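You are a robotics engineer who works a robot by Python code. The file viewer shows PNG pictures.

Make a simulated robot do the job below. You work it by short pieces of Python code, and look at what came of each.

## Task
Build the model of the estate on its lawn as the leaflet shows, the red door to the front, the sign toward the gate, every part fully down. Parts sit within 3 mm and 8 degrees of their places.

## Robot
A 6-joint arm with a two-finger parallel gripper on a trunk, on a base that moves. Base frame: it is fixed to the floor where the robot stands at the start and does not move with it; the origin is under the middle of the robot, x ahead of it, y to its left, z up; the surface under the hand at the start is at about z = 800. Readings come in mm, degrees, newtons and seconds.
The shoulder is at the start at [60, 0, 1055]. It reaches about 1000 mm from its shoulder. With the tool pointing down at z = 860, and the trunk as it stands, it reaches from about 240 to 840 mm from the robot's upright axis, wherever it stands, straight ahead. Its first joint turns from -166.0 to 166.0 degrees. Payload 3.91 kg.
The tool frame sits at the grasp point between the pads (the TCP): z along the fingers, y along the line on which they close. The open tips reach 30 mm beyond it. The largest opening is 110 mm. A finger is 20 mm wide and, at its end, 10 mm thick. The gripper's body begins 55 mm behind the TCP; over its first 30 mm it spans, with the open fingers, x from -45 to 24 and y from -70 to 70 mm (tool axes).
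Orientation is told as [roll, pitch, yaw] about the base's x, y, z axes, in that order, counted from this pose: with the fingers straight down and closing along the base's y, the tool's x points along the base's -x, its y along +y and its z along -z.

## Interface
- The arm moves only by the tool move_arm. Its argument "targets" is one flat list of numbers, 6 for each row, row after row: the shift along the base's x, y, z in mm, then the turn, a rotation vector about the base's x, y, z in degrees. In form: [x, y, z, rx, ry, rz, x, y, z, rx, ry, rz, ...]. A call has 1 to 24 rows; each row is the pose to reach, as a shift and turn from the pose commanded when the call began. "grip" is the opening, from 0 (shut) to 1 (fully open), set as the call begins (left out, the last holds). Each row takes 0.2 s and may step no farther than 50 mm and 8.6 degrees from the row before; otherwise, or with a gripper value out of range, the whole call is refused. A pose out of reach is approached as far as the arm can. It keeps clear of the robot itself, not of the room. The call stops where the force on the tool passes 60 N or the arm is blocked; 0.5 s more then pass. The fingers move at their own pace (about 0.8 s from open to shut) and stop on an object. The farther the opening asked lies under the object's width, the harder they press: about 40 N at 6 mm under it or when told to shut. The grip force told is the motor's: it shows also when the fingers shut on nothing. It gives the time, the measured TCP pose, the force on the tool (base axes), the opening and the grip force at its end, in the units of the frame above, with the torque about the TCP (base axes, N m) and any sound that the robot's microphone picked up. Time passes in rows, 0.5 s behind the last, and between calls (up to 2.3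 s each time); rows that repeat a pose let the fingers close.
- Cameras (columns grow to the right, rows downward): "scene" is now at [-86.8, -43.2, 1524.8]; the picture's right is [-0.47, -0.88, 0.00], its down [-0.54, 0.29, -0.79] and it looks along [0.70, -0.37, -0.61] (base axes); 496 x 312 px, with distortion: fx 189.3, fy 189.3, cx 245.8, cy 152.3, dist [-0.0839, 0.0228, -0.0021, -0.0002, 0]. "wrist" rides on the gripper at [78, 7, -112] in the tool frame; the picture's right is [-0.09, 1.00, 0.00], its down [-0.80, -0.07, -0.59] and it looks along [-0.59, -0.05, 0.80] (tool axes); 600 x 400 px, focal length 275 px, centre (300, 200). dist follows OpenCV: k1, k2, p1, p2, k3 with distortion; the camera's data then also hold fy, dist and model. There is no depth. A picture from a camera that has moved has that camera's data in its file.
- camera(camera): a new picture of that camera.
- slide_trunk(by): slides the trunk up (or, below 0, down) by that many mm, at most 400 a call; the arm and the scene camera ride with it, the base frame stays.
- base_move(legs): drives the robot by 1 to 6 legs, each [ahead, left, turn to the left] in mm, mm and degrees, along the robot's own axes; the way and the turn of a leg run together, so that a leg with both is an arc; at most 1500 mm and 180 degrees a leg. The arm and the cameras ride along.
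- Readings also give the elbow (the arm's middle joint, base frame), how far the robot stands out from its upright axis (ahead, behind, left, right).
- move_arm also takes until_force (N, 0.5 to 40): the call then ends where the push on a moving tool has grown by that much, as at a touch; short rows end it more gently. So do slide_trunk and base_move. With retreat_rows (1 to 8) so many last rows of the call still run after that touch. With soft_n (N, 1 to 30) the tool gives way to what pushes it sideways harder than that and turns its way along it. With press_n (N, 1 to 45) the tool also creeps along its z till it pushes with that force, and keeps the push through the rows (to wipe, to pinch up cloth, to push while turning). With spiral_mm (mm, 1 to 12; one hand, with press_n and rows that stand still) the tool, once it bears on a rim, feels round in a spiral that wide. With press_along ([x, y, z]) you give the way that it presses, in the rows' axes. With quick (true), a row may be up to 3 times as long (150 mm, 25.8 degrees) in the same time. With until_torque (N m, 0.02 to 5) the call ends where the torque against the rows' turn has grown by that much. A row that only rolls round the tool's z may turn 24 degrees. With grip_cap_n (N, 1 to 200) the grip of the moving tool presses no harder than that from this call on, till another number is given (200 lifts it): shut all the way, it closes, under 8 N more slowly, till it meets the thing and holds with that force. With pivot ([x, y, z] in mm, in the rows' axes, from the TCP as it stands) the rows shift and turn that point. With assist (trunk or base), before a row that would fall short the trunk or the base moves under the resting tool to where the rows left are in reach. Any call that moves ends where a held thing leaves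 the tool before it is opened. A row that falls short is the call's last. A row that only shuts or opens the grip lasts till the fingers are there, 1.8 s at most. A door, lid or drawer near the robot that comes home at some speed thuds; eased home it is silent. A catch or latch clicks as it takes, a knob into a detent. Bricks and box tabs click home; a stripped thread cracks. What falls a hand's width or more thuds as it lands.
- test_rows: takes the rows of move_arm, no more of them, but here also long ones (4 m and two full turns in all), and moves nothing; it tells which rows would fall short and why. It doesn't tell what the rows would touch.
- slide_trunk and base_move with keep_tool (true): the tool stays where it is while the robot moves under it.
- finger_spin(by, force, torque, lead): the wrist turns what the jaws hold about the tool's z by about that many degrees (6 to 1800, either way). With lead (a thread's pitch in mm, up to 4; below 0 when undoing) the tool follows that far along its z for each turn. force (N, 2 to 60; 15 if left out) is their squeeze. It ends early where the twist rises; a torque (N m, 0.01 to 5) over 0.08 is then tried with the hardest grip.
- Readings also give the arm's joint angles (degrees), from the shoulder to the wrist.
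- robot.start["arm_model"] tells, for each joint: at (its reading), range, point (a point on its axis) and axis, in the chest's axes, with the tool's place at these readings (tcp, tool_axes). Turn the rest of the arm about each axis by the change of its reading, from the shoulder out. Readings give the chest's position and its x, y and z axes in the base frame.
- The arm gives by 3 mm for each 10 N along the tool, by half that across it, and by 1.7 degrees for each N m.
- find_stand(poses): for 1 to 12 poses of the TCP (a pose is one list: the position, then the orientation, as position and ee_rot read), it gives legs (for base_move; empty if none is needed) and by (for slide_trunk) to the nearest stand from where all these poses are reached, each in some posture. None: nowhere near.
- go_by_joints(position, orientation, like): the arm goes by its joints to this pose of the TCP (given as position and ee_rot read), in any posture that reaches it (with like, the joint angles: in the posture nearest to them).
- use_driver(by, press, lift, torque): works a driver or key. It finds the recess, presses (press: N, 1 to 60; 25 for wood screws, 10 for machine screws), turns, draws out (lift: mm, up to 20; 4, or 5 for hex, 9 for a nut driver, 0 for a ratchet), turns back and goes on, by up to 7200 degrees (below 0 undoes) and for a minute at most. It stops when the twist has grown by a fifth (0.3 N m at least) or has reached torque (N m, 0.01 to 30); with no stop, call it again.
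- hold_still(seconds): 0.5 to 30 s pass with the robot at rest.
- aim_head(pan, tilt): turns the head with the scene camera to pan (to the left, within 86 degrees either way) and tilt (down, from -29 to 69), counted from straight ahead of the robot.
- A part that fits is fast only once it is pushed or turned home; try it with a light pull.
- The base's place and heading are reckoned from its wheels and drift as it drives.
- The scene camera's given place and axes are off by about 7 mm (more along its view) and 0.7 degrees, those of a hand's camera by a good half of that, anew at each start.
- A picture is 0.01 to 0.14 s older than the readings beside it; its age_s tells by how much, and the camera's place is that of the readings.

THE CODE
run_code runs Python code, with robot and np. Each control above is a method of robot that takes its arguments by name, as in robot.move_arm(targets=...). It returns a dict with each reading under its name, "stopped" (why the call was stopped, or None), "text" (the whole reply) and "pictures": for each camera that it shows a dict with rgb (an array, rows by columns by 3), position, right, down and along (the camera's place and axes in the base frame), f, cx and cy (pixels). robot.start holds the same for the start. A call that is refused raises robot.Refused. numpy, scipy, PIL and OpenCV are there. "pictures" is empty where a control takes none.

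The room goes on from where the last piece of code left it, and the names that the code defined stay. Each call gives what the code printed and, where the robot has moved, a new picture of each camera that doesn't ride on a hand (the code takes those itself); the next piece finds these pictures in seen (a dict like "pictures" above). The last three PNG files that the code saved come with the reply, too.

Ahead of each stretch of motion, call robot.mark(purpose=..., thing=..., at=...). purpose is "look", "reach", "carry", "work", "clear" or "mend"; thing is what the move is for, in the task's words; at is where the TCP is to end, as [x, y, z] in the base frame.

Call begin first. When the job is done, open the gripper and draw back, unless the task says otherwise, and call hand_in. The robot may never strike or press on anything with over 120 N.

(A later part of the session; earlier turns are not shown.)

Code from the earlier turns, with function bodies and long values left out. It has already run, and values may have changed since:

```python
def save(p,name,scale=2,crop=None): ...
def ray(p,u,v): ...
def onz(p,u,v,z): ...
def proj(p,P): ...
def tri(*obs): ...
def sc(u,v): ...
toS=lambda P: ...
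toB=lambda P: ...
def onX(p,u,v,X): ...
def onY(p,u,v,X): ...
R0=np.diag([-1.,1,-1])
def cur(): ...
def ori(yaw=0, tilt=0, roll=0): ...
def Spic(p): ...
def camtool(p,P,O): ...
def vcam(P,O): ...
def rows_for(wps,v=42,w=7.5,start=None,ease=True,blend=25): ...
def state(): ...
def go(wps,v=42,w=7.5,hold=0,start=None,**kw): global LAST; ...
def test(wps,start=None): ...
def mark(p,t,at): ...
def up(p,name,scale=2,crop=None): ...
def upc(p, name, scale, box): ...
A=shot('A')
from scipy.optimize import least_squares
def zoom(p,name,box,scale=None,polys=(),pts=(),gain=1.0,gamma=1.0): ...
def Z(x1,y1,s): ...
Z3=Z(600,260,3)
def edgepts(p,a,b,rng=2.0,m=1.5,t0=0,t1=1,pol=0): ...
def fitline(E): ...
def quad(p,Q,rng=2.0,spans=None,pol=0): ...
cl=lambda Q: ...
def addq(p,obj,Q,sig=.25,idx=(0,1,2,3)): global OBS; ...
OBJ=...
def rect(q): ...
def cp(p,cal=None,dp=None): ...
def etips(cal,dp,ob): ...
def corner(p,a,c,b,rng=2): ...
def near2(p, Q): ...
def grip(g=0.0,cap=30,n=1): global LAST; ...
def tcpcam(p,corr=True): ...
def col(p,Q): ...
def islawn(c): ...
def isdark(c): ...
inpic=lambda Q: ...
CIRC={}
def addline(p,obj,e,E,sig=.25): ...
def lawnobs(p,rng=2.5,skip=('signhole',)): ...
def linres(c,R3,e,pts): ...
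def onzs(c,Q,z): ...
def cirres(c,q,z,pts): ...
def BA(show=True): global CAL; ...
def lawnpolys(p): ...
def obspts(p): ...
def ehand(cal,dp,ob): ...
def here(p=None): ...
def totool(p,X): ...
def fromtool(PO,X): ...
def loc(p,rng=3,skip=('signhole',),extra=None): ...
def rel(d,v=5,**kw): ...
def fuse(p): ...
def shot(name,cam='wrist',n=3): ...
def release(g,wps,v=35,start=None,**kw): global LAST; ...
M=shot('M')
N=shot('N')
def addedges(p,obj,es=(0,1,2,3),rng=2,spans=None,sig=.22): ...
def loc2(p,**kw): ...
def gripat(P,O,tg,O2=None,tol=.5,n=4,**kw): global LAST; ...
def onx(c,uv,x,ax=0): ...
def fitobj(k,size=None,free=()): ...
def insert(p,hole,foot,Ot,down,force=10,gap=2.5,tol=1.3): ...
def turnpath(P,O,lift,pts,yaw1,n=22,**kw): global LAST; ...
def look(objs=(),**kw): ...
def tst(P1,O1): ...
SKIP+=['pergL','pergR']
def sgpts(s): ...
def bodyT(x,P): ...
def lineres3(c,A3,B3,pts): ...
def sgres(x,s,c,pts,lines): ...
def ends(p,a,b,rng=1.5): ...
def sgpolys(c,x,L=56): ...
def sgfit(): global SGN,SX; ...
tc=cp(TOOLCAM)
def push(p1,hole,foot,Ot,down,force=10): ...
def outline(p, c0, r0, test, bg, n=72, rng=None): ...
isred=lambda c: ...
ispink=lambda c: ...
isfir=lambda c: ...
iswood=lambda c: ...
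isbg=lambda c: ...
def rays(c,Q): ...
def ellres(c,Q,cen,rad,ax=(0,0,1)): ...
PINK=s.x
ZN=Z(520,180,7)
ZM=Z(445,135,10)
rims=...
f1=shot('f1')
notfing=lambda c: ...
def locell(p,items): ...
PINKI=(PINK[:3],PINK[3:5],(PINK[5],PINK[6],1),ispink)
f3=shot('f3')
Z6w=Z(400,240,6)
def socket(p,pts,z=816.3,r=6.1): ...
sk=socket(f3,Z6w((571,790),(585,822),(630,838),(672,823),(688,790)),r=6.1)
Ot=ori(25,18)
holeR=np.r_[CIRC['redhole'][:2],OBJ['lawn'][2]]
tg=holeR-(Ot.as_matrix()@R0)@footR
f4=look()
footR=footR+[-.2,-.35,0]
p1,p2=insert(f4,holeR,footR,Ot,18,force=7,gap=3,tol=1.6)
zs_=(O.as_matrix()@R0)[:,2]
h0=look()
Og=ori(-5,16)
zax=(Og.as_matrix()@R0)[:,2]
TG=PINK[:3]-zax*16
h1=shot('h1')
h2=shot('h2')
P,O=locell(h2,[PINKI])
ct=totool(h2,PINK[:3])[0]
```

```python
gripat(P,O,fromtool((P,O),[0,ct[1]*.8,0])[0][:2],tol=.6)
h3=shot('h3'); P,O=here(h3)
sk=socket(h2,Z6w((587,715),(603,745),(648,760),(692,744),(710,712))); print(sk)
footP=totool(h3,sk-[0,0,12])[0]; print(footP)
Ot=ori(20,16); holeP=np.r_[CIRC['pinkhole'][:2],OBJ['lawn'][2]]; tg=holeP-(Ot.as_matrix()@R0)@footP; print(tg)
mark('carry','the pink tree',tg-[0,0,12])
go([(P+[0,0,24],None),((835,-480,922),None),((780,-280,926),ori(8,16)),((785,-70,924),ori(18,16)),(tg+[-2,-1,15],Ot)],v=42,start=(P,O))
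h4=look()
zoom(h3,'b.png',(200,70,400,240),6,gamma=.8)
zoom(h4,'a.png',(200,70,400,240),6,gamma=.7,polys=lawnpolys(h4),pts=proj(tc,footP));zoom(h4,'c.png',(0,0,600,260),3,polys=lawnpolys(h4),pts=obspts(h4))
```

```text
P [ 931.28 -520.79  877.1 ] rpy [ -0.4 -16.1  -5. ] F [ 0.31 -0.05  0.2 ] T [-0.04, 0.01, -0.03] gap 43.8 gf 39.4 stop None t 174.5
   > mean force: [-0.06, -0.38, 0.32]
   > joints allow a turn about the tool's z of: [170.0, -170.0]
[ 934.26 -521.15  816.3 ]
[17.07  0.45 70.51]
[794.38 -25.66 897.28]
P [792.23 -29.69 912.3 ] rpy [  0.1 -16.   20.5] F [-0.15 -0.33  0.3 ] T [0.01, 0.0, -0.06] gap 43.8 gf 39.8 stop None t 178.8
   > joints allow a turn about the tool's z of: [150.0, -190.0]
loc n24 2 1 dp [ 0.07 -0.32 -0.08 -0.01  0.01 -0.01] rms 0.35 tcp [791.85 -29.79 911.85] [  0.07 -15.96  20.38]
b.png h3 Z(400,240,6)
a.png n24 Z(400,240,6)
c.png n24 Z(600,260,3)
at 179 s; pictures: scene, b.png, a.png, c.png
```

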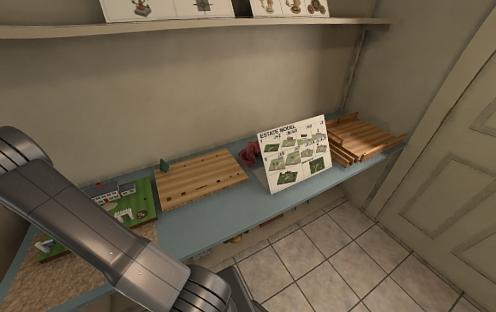

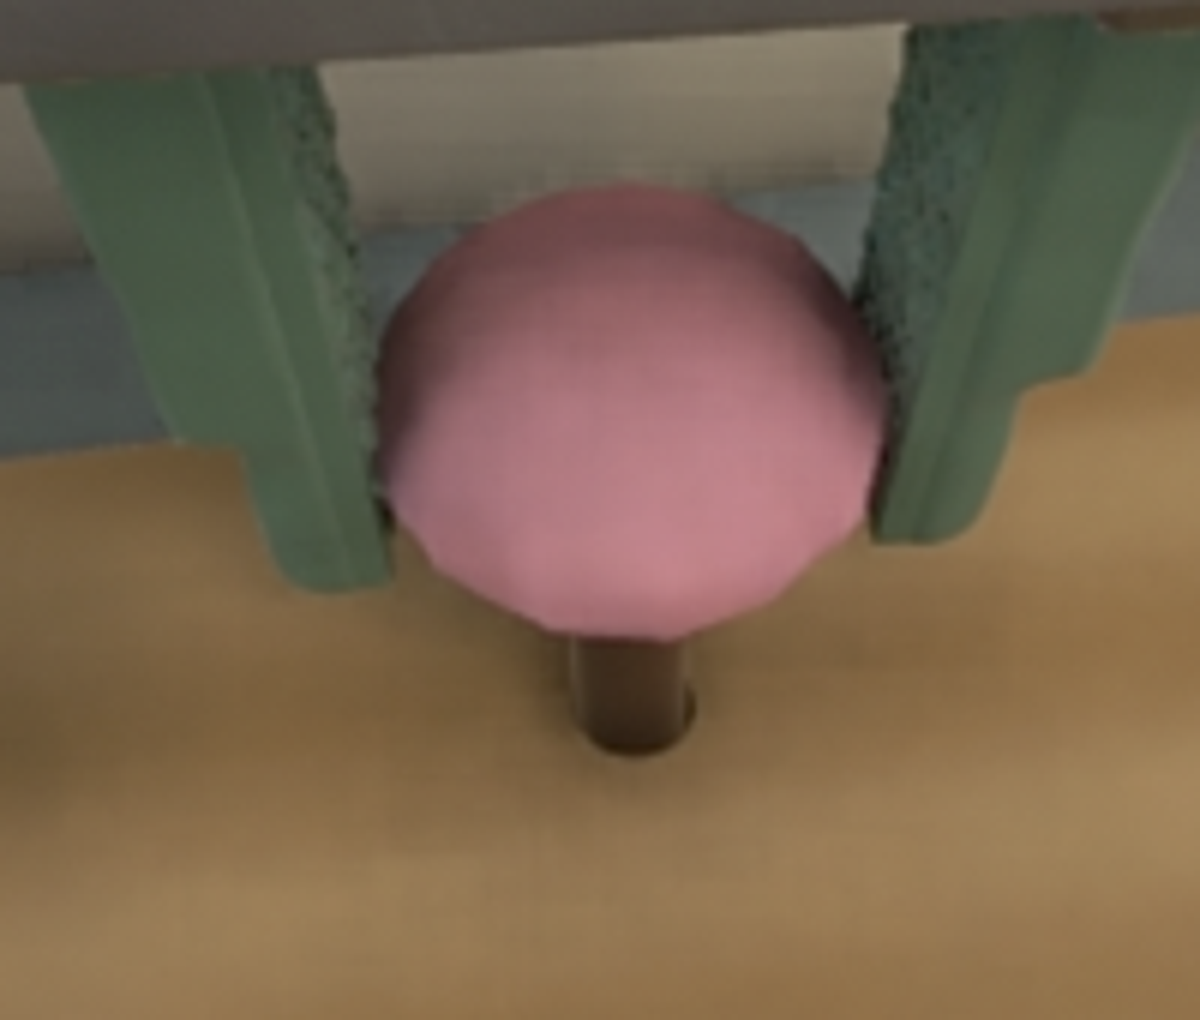

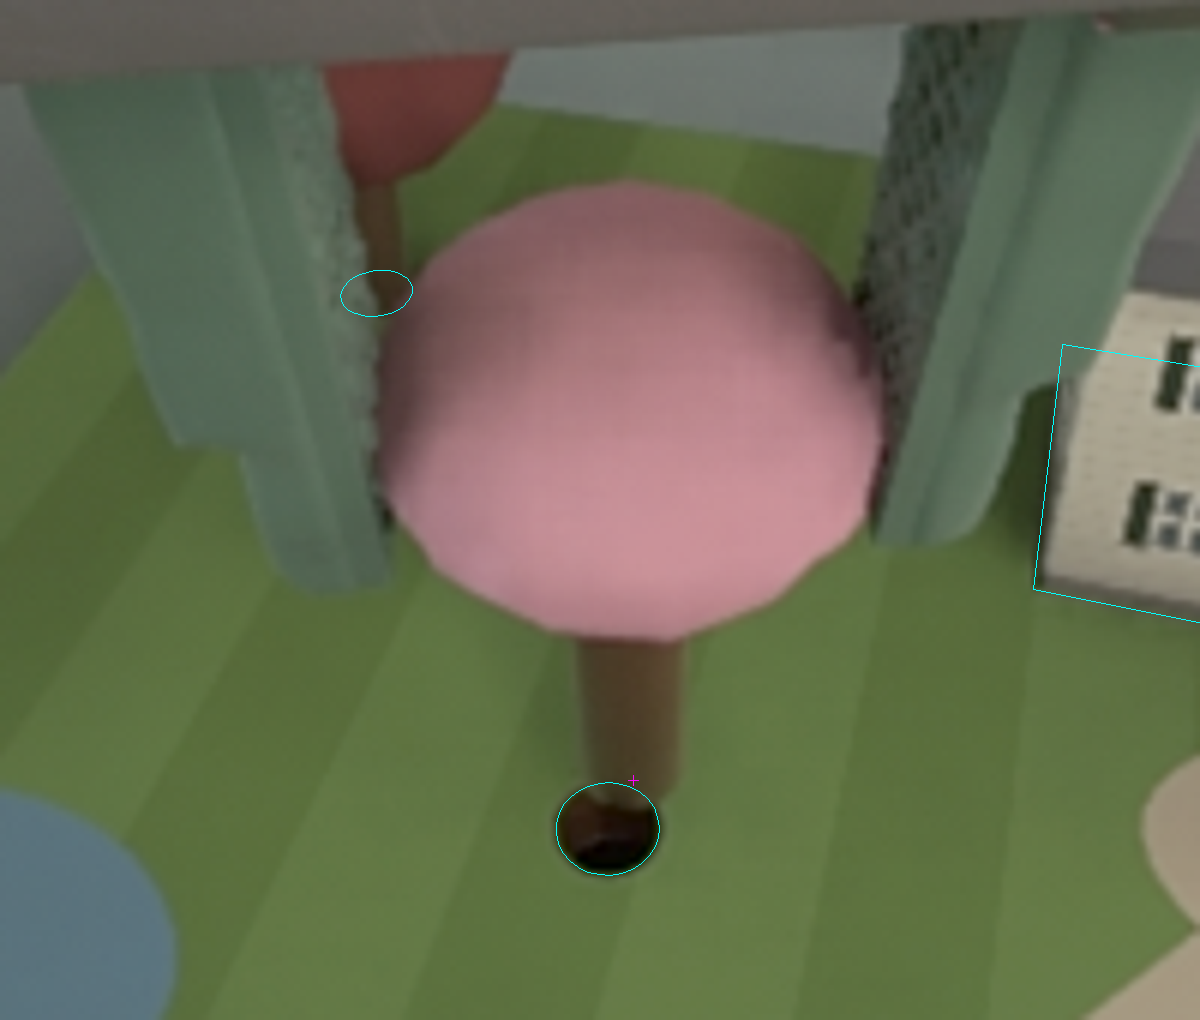

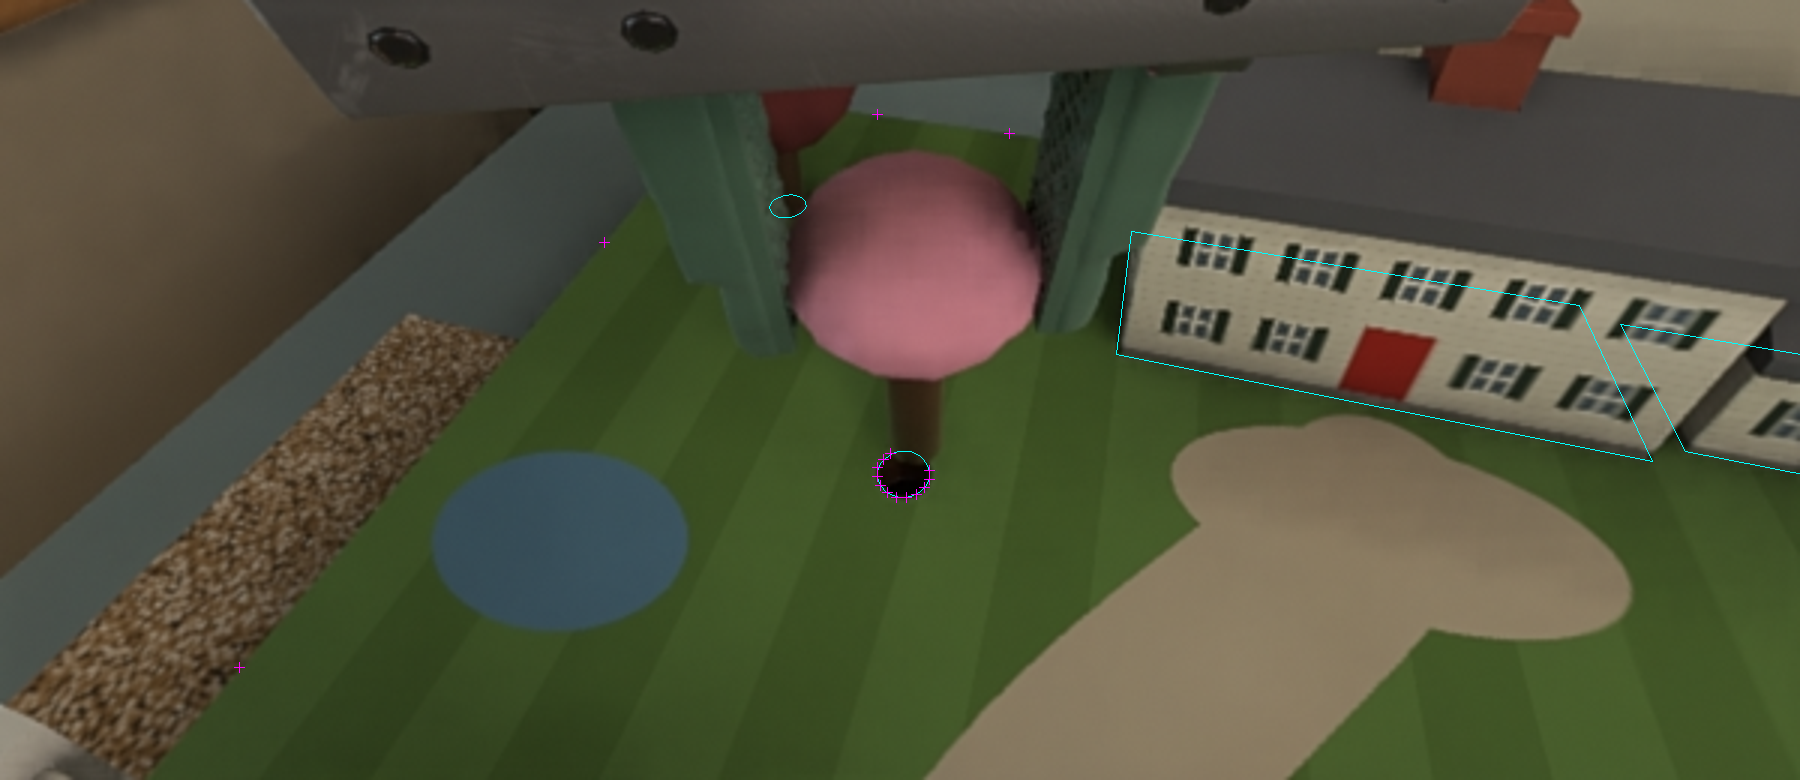

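```python
footP=footP+[-.7,0,0]
p1,p2=insert(h4,holeP,footP,Ot,18,force=7,gap=3,tol=1.6)
zoom(p1,'a.png',(240,80,360,180),9,gamma=.7,polys=lawnpolys(p1))
if p2: zoom(p2,'b.png',(200,70,400,240),6,gamma=.8,polys=lawnpolys(p2))
# fir
r3=[Z3((530,380),(557,437),(548,475),(500,538),(428,580),(370,582),(310,540),(298,500)),Z3((488,353),(487,392),(440,447),(385,477),(330,478),(292,448)),Z3((417,298),(421,322),(385,365),(340,384),(298,383),(276,358))]
for (a,b),c3,x0 in zip(rims,r3,[(842,26),(863,19),(884,13)]):
    s=least_squares(lambda x:np.r_[cirres(cp(N),x[[0,1,3]],x[2],ZN(*a)),cirres(cp(M),x[[0,1,3]],x[2],ZM(*b)),cirres(cp(h1),x[[0,1,3]],x[2],c3)],[936.7,-419,*x0]); print('rim',s.x,np.std(s.fun))
print('apex',tri((cp(N),*Z3((290,284))[0]),(cp(M),*Z3((511,418))[0]),(cp(h1),*Z3((291,240))[0])))
print('fir socket',socket(h1,Z3((509,533),(500,551),(484,562),(470,563))),socket(A,Z3((122,403),(115,418),(98,425))),socket(f1,Z3((39,718),(32,742),(10,764))))
```

```text
tcp at touch [793.75 -25.89 897.09]
P [794.17 -25.24 901.3 ] rpy [  0.1 -15.9  19.9] F [ 0.59 -0.52  0.3 ] T [0.01, 0.02, -0.02] gap 43.8 gf 39.7 stop None t 179.9
   > joints allow a turn about the tool's z of: [140.0, -190.0]
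loc n25 2 1 dp [-0.22 -0.13 -0.59 -0.02  0.04  0.01] rms 0.51 tcp [793.92 -25.28 900.37] [  0.07 -15.87  19.84]
foot err [-0.01  0.63  3.28]
P [795.   -25.41 885.2 ] rpy [ -0.2 -15.9  19.8] F [-0.43 -0.47  1.5 ] T [-0.03, 0.01, 0.0] gap 43.8 gf 40.2 stop stopped in row 6: the force on the tool changed by as much as was asked; the commanded pose now lies on the row's line, as far along as the tool got t 181.7
   > joints allow a turn about the tool's z of: [140.0, -190.0]
   > stopped in row 6: the force on the tool changed by as much as was asked; the commanded pose now lies on the row's line, as far along as the tool got
loc n26 2 1 dp [-0.26  0.19 -0.03  0.01 -0.01  0.03] rms 0.45 tcp [794.21 -25.29 885.49] [ -0.17 -16.    19.84]
foot now [  0.54   0.4  -11.6 ]
a.png n25 Z(360,180,9)
b.png n26 Z(400,240,6)
rim [ 935.95 -417.01  846.49   25.41] 1.4300686636467255
rim [ 936.08 -416.51  868.84   18.35] 0.836334146681262
rim [ 936.04 -416.58  888.33   12.13] 0.7923699120279991
apex (array([ 936.13, -416.87,  912.15]), array([0.32, 0.16, 0.23]))
fir socket [ 936.27 -416.47  816.3 ] [ 936.5 -415.8  816.3] [ 936.92 -416.06  816.3 ]
at 182 s; pictures: scene, a.png, b.png
```

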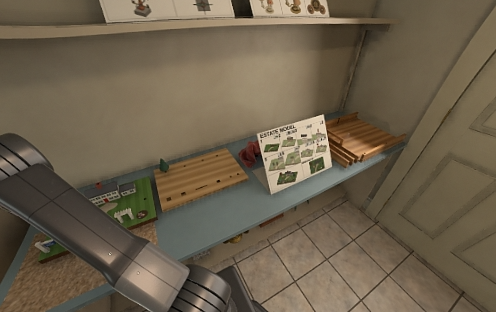

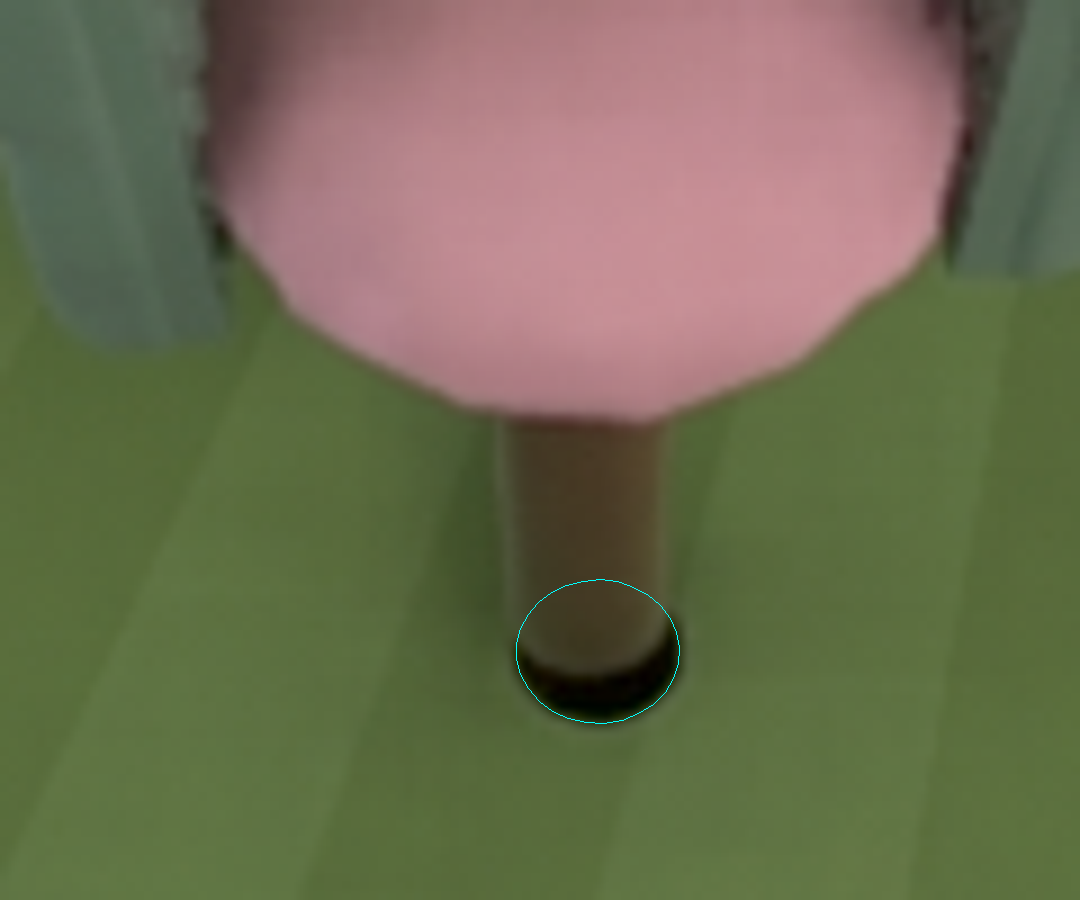

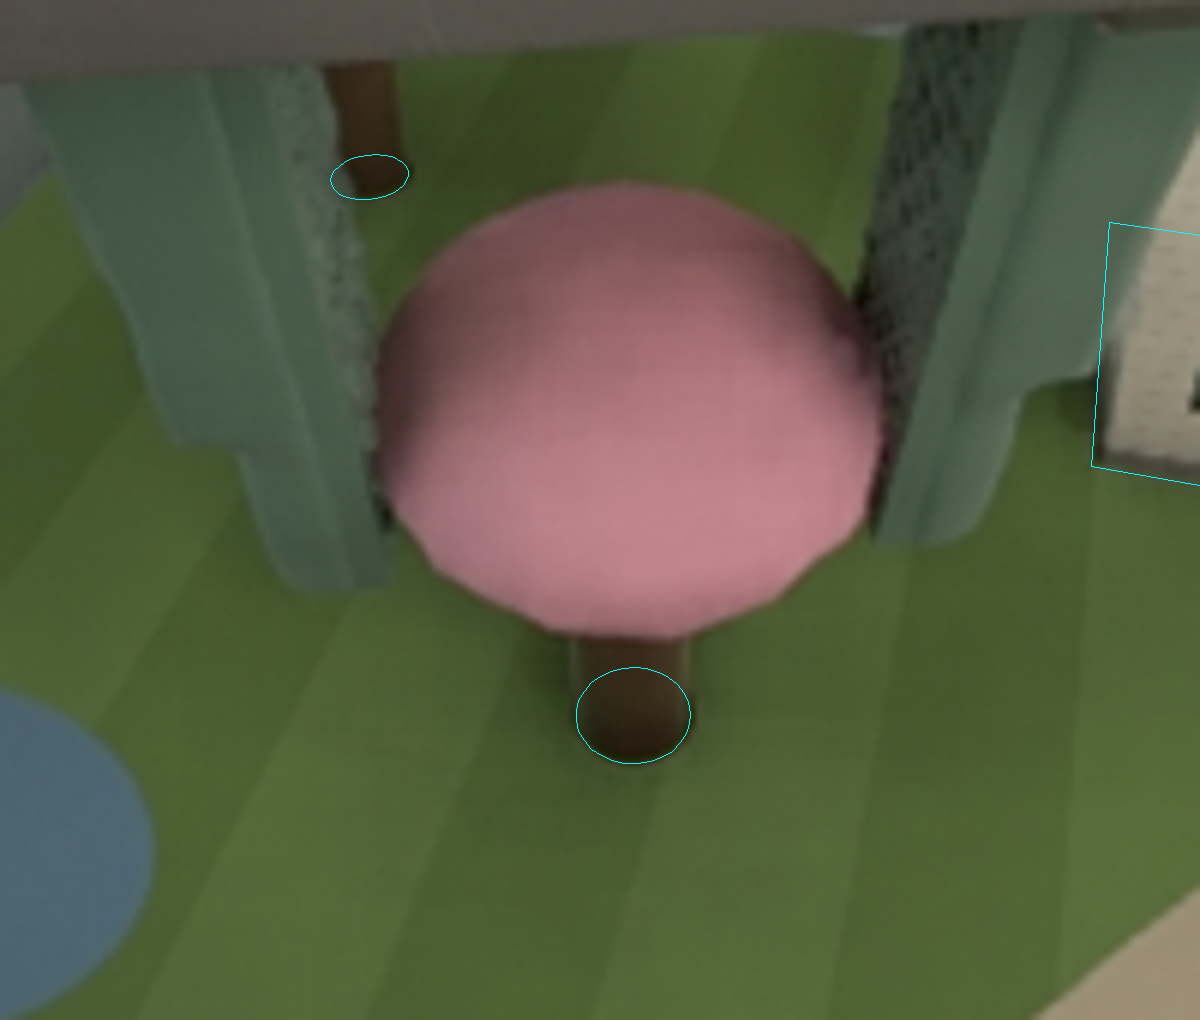

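```python
SKIP.append('pinkhole')
P,O=here(p2); zs_=(O.as_matrix()@R0)[:,2]
mark('clear','the pink tree',P-zs_*45)
release(68,[(P-zs_*45,None)],start=(P,O))
i0=look()
FIR=np.array([936.1,-416.6,846.]); APEX=np.array([936.13,-416.87,912.15]); FSK=np.array([936.5,-416.2,816.3])
Og=ori(0,25); zax=(Og.as_matrix()@R0)[:,2]; TG=FIR-zax*19
mark('reach','the fir tree',TG)
go([((775,-150,942),ori(12,19)),((810,-340,945),ori(3,24)),(TG-zax*75+[-8,0,-6],Og),(TG-zax*45,None)],start=here(i0),v=44)
i1=shot('i1')
an=np.linspace(0,2*np.pi,40); ring=lambda c,r:np.c_[c[0]+r*np.cos(an),c[1]+r*np.sin(an),0*an+c[2]]
zoom(i0,'a.png',(0,0,600,260),3,pts=proj(cp(i0),[holeP,holeP+[0,0,45]]))
zoom(i1,'b.png',(200,70,400,240),6,gamma=.7,pts=proj(cp(i1),[APEX]),polys=[proj(cp(i1),ring(FIR,25.5)),proj(cp(i1),ring(FSK,6.1))])
```

```text
P [781.73 -29.21 927.7 ] rpy [ -0.3 -15.8  19.8] F [0.15 0.33 0.  ] T [-0.04, 0.03, -0.03] gap 67.9 gf 0.1 stop None t 183.4
   > joints allow a turn about the tool's z of: [140.0, -190.0]
loc n27 2 0 dp [ 0.03  0.1   0.12  0.01 -0.02  0.01] rms 0.19 tcp [782.15 -29.14 928.08] [ -0.24 -15.89  19.84]
P [ 909.05 -414.35  903.8 ] rpy [  0.1 -25.2   0.2] F [-0.6 -0.7  0. ] T [0.01, -0.02, 0.0] gap 67.9 gf 0.0 stop None t 186.8
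   > joints allow a turn about the tool's z of: [160.0, -180.0]
a.png n27 Z(600,260,3)
b.png i1 Z(400,240,6)
at 187 s; pictures: scene, a.png, b.png
```

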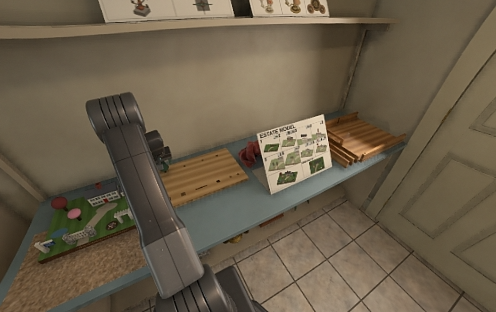

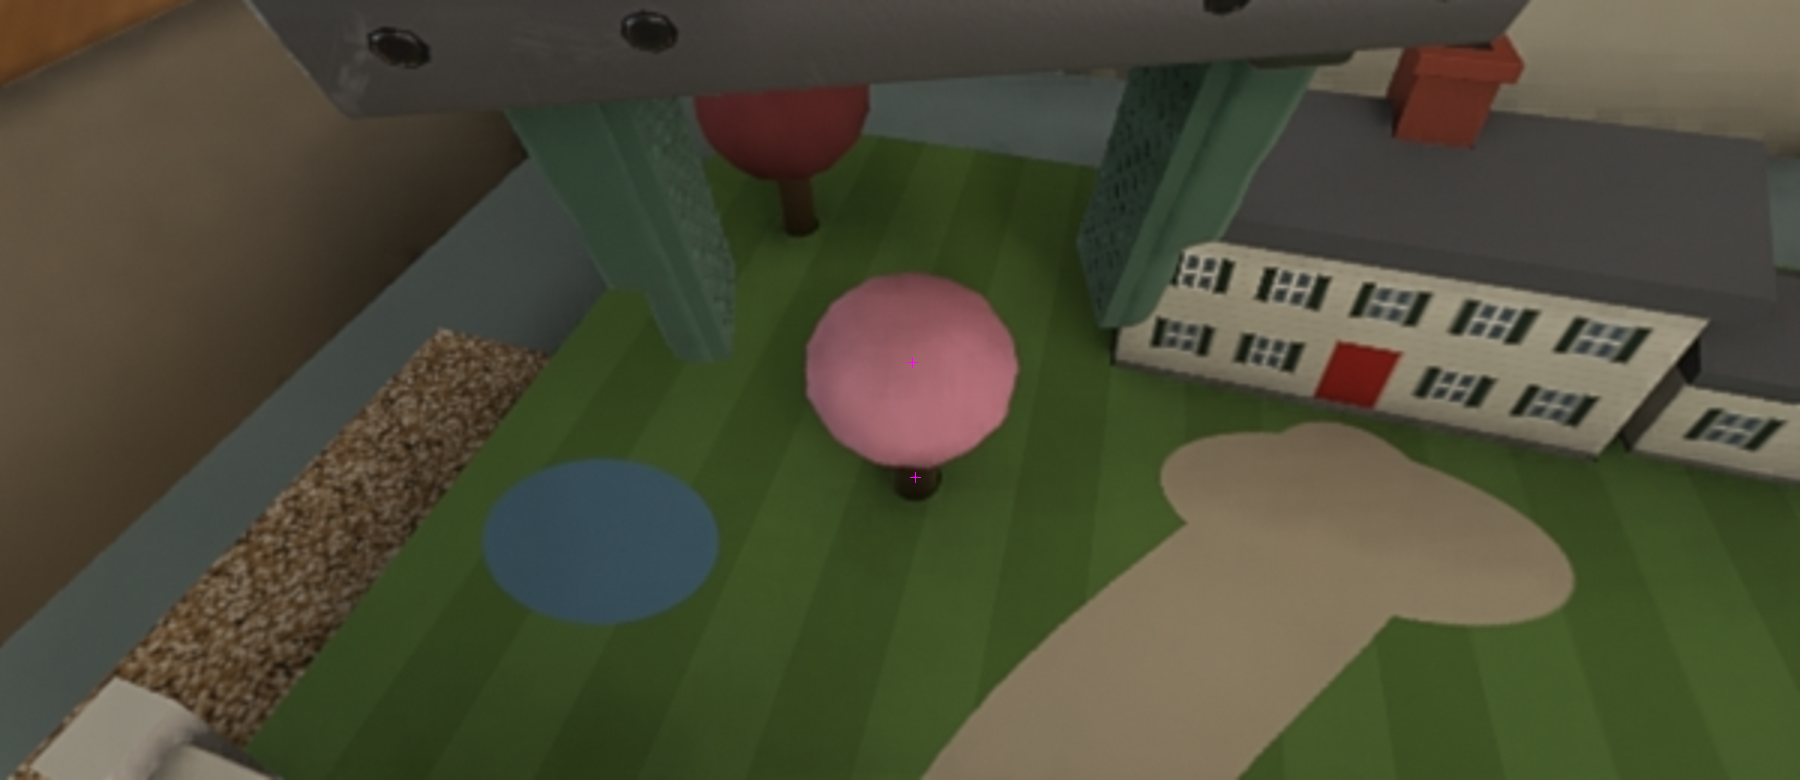

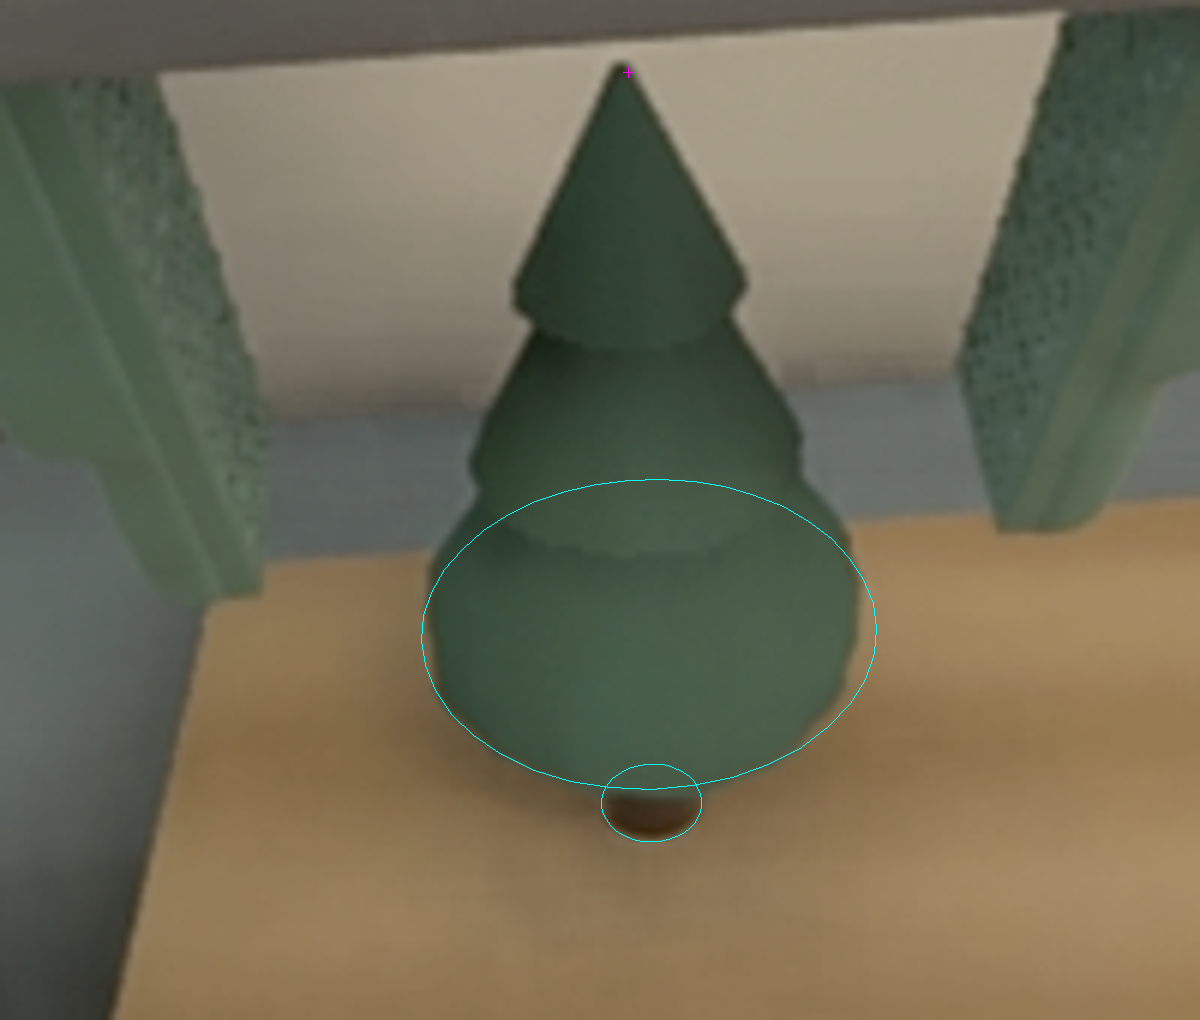

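```python
TG=FIR+[0,.5,0]-zax*18
go([(TG-zax*30,Og),(TG,None)],v=18,start=here(i1))
i2=shot('i2')
zoom(i2,'b.png',(200,70,400,240),6,gamma=.7,polys=[proj(cp(i2),ring(FIR,24.5)),proj(cp(i2),ring(FSK,6.1))],pts=proj(tc,[[0,0,18],[0,24,18],[0,-24,18]]))
print(totool(i2,[FIR,FSK,APEX]))
```

```text
P [ 927.09 -418.41  862.9 ] rpy [  0.2 -25.   -0.1] F [-0.64  0.2   0.5 ] T [0.0, 0.01, 0.04] gap 67.9 gf 0.0 stop None t 188.1
   > joints allow a turn about the tool's z of: [160.0, -180.0]
b.png i2 Z(400,240,6)
[[ -1.25   1.12  18.89]
 [ 10.98   1.43  45.96]
 [-29.31   1.05 -41.02]]
at 188 s; pictures: scene, b.png
```

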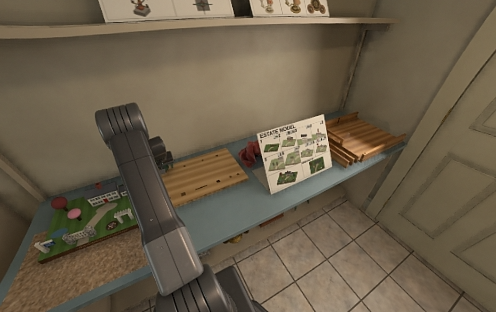

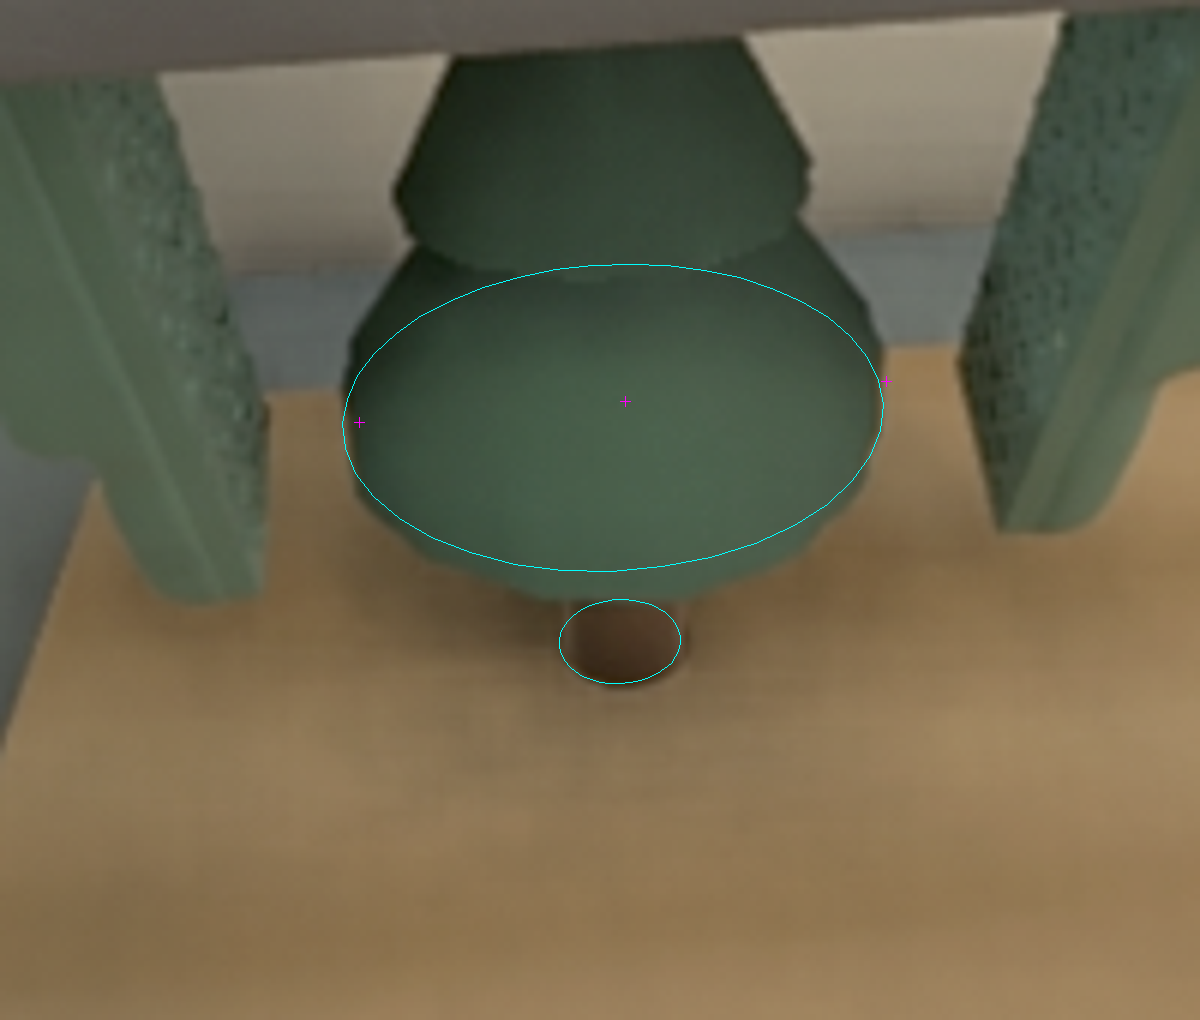

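```python
P,O=here(i2); gripat(P,O,fromtool((P,O),[0,.8,0])[0][:2],tol=.6)
i3=shot('i3'); P,O=here(i3)
footF=totool(i3,FSK-[0,0,12])[0]; print(footF)
Ot=ori(5,25); holeF=np.r_[CIRC['firhole'][:2],OBJ['lawn'][2]]; tg=holeF-(Ot.as_matrix()@R0)@footF; print(tg)
mark('carry','the fir tree',tg-[0,0,12])
go([(P+[0,0,24],None),(P+[-25,15,38],None),(tg+[0,-2,15],Ot)],v=32,start=(P,O))
i4=look()
zoom(i3,'b.png',(200,70,400,240),6,gamma=.7,polys=[proj(cp(i3),ring(FSK,6.1))])
zoom(i4,'a.png',(200,70,400,240),6,gamma=.7,polys=lawnpolys(i4),pts=proj(tc,footF));zoom(i4,'c.png',(0,0,600,260),3,polys=lawnpolys(i4),pts=obspts(i4))
```

```text
P [ 927.39 -417.04  862.  ] rpy [  0.3 -25.   -0.2] F [-0.07 -0.21 -0.1 ] T [0.03, -0.03, -0.04] gap 46.4 gf 40.6 stop None t 189.4
   > mean force: [0.13, 0.18, -0.17]
   > joints allow a turn about the tool's z of: [160.0, -180.0]
[16.98  0.92 56.5 ]
[ 774.   -295.81  883.18]
P [ 774.58 -298.36  899.2 ] rpy [ -0.2 -25.2   4.9] F [ 1.03 -0.14 -0.3 ] T [0.02, -0.02, 0.01] gap 46.4 gf 40.4 stop None t 192.0
   > joints allow a turn about the tool's z of: [140.0, -210.0]
loc n28 1 1 dp [-0.71 -0.19 -0.3  -0.01  0.05 -0.01] rms 0.37 tcp [ 774.24 -298.36  898.54] [ -0.18 -25.15   4.85]
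b.png i3 Z(400,240,6)
a.png n28 Z(400,240,6)
c.png n28 Z(600,260,3)
at 192 s; pictures: scene, b.png, a.png, c.png
```

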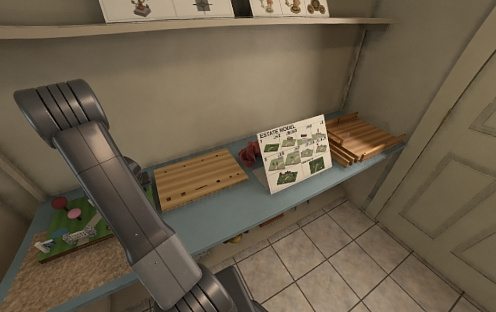

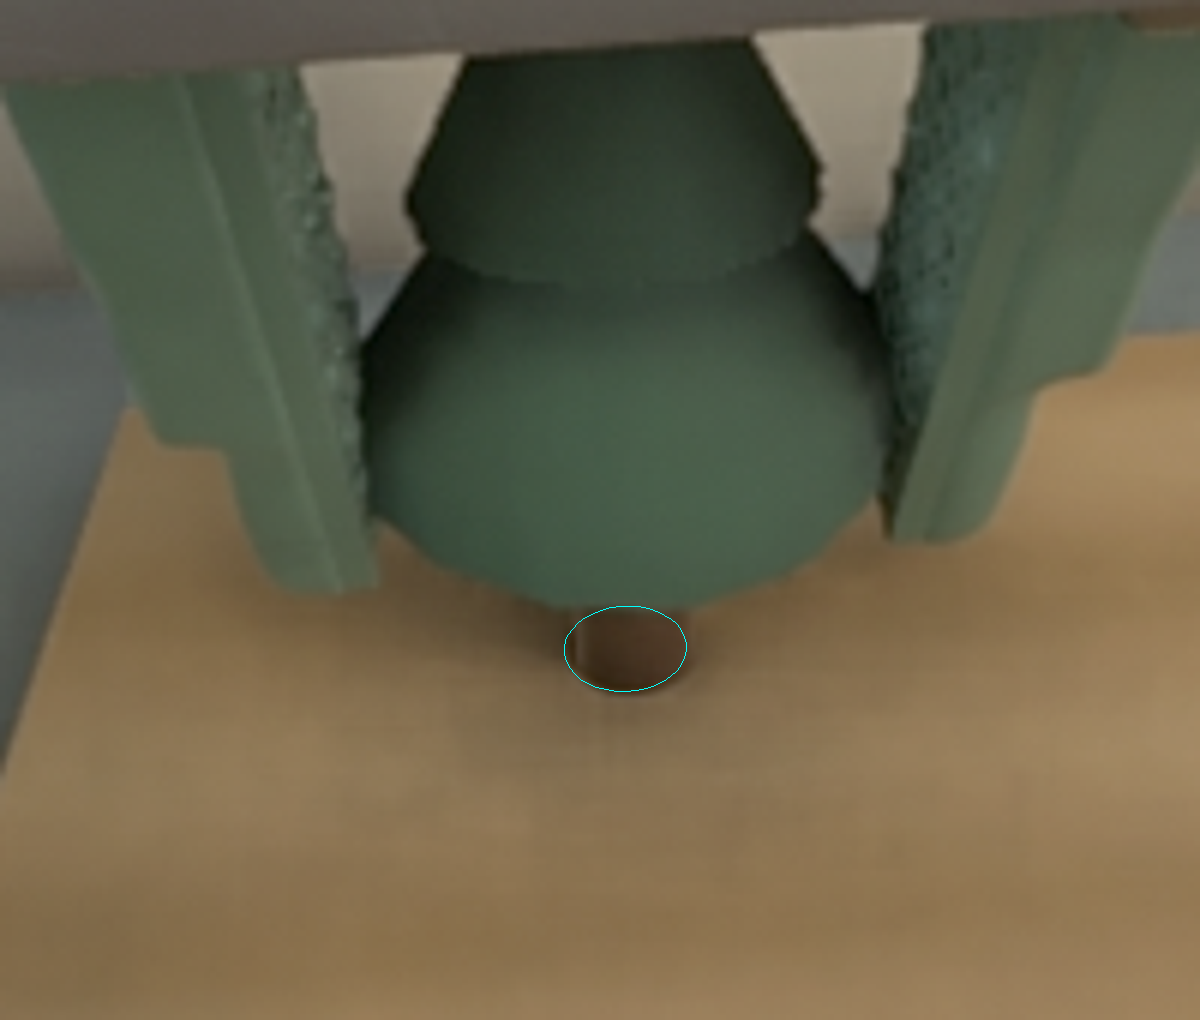

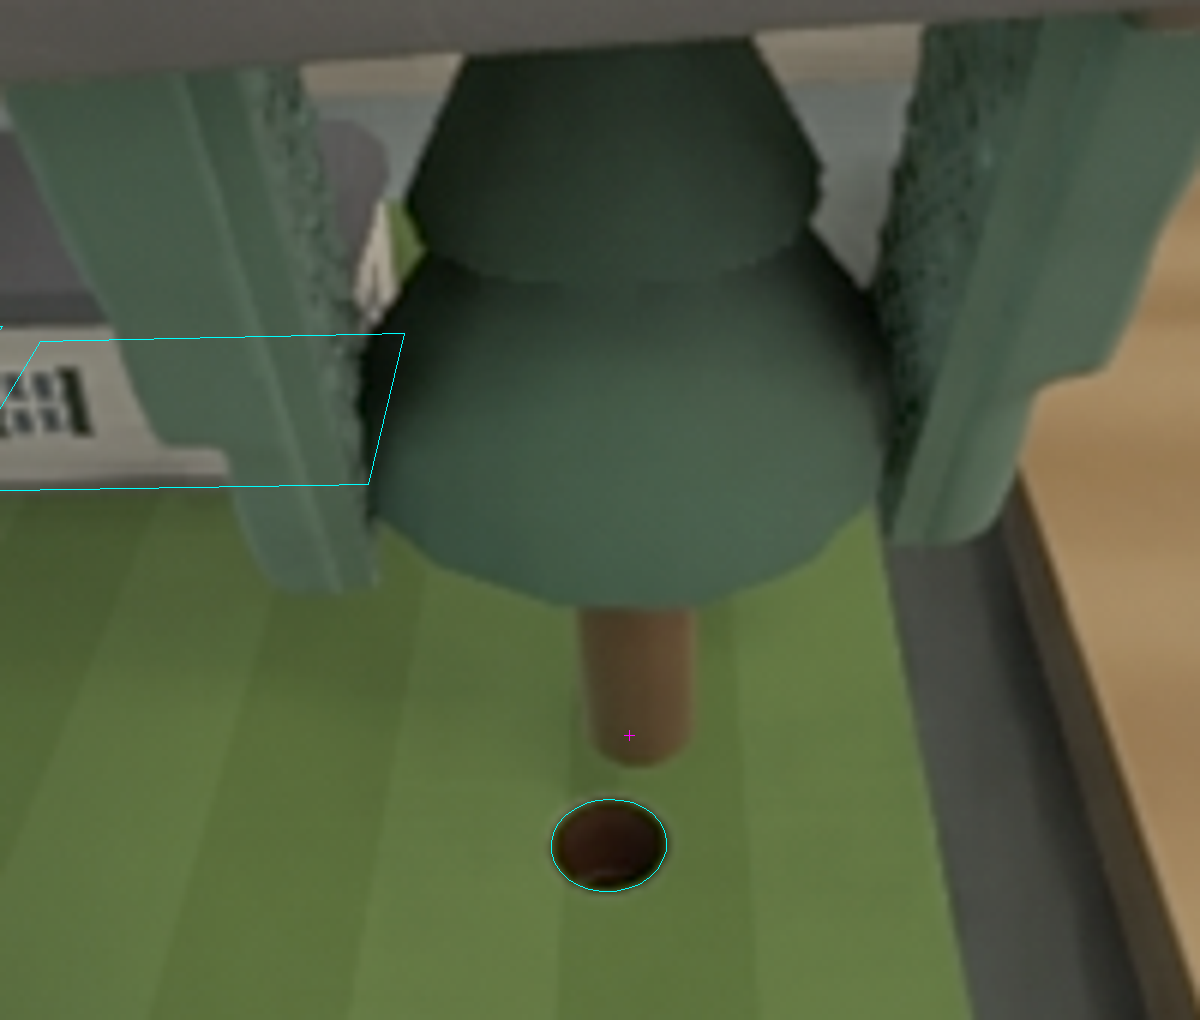

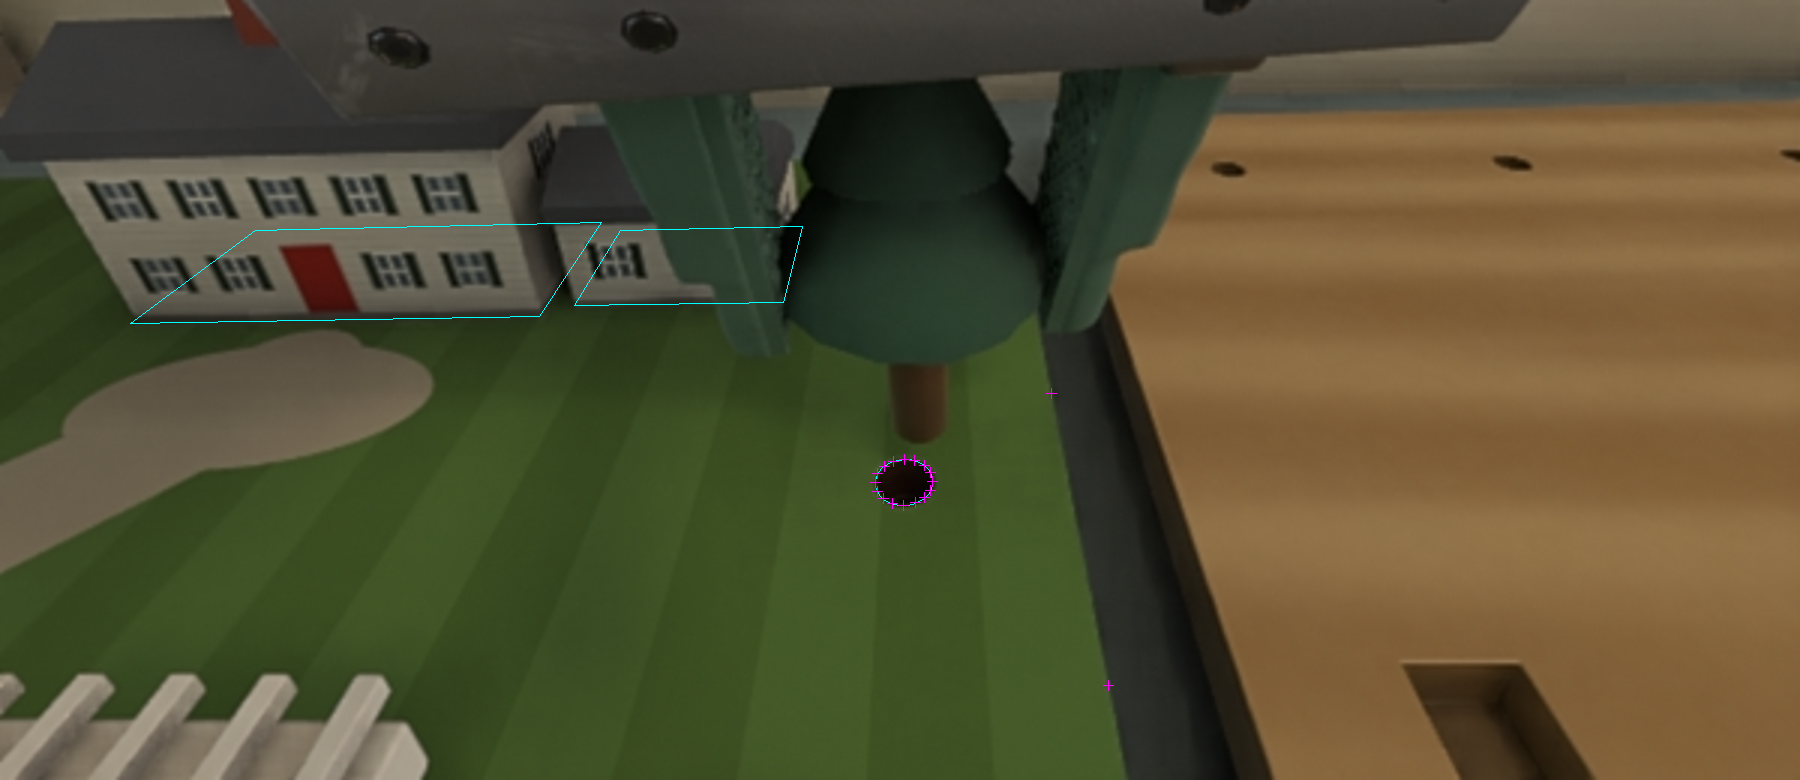

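```python
footF=footF+[0,-1.07,0]
p1,p2=insert(i4,holeF,footF,Ot,18,force=7,gap=3,tol=1.6)
zoom(p1,'a.png',(240,80,360,180),9,gamma=.7,polys=lawnpolys(p1))
if p2: zoom(p2,'b.png',(200,70,400,240),6,gamma=.8,polys=lawnpolys(p2))
```

```text
tcp at touch [ 773.9  -294.74  883.18]
P [ 773.54 -295.58  885.3 ] rpy [ -0.2 -25.1   5.4] F [0.63 0.5  0.5 ] T [0.01, -0.04, 0.0] gap 46.4 gf 39.9 stop None t 193.1
   > joints allow a turn about the tool's z of: [140.0, -210.0]
loc n29 2 1 dp [ 0.13  0.83  0.24  0.03 -0.03  0.04] rms 0.45 tcp [ 773.7  -294.68  885.92] [ -0.21 -25.14   5.37]
foot err [-0.04 -0.07  2.77]
P [ 773.33 -293.59  869.9 ] rpy [  0.  -24.7   5.3] F [ 1.62 -1.27 -0.2 ] T [0.01, -0.09, -0.02] gap 46.4 gf 40.0 stop stopped in row 6: the force on the tool changed by as much as was asked; the commanded pose now lies on the row's line, as far along as the tool got t 194.8
   > joints allow a turn about the tool's z of: [130.0, -220.0]
   > stopped in row 6: the force on the tool changed by as much as was asked; the commanded pose now lies on the row's line, as far along as the tool got
loc n30 2 1 dp [ 0.22 -0.18  0.42 -0.03 -0.01  0.02] rms 0.65 tcp [ 774.02 -294.78  871.24] [ -0.05 -24.74   5.26]
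foot now [ -0.14  -0.07 -11.98]
a.png n29 Z(360,180,9)
b.png n30 Z(400,240,6)
at 195 s; pictures: scene, a.png, b.png
```

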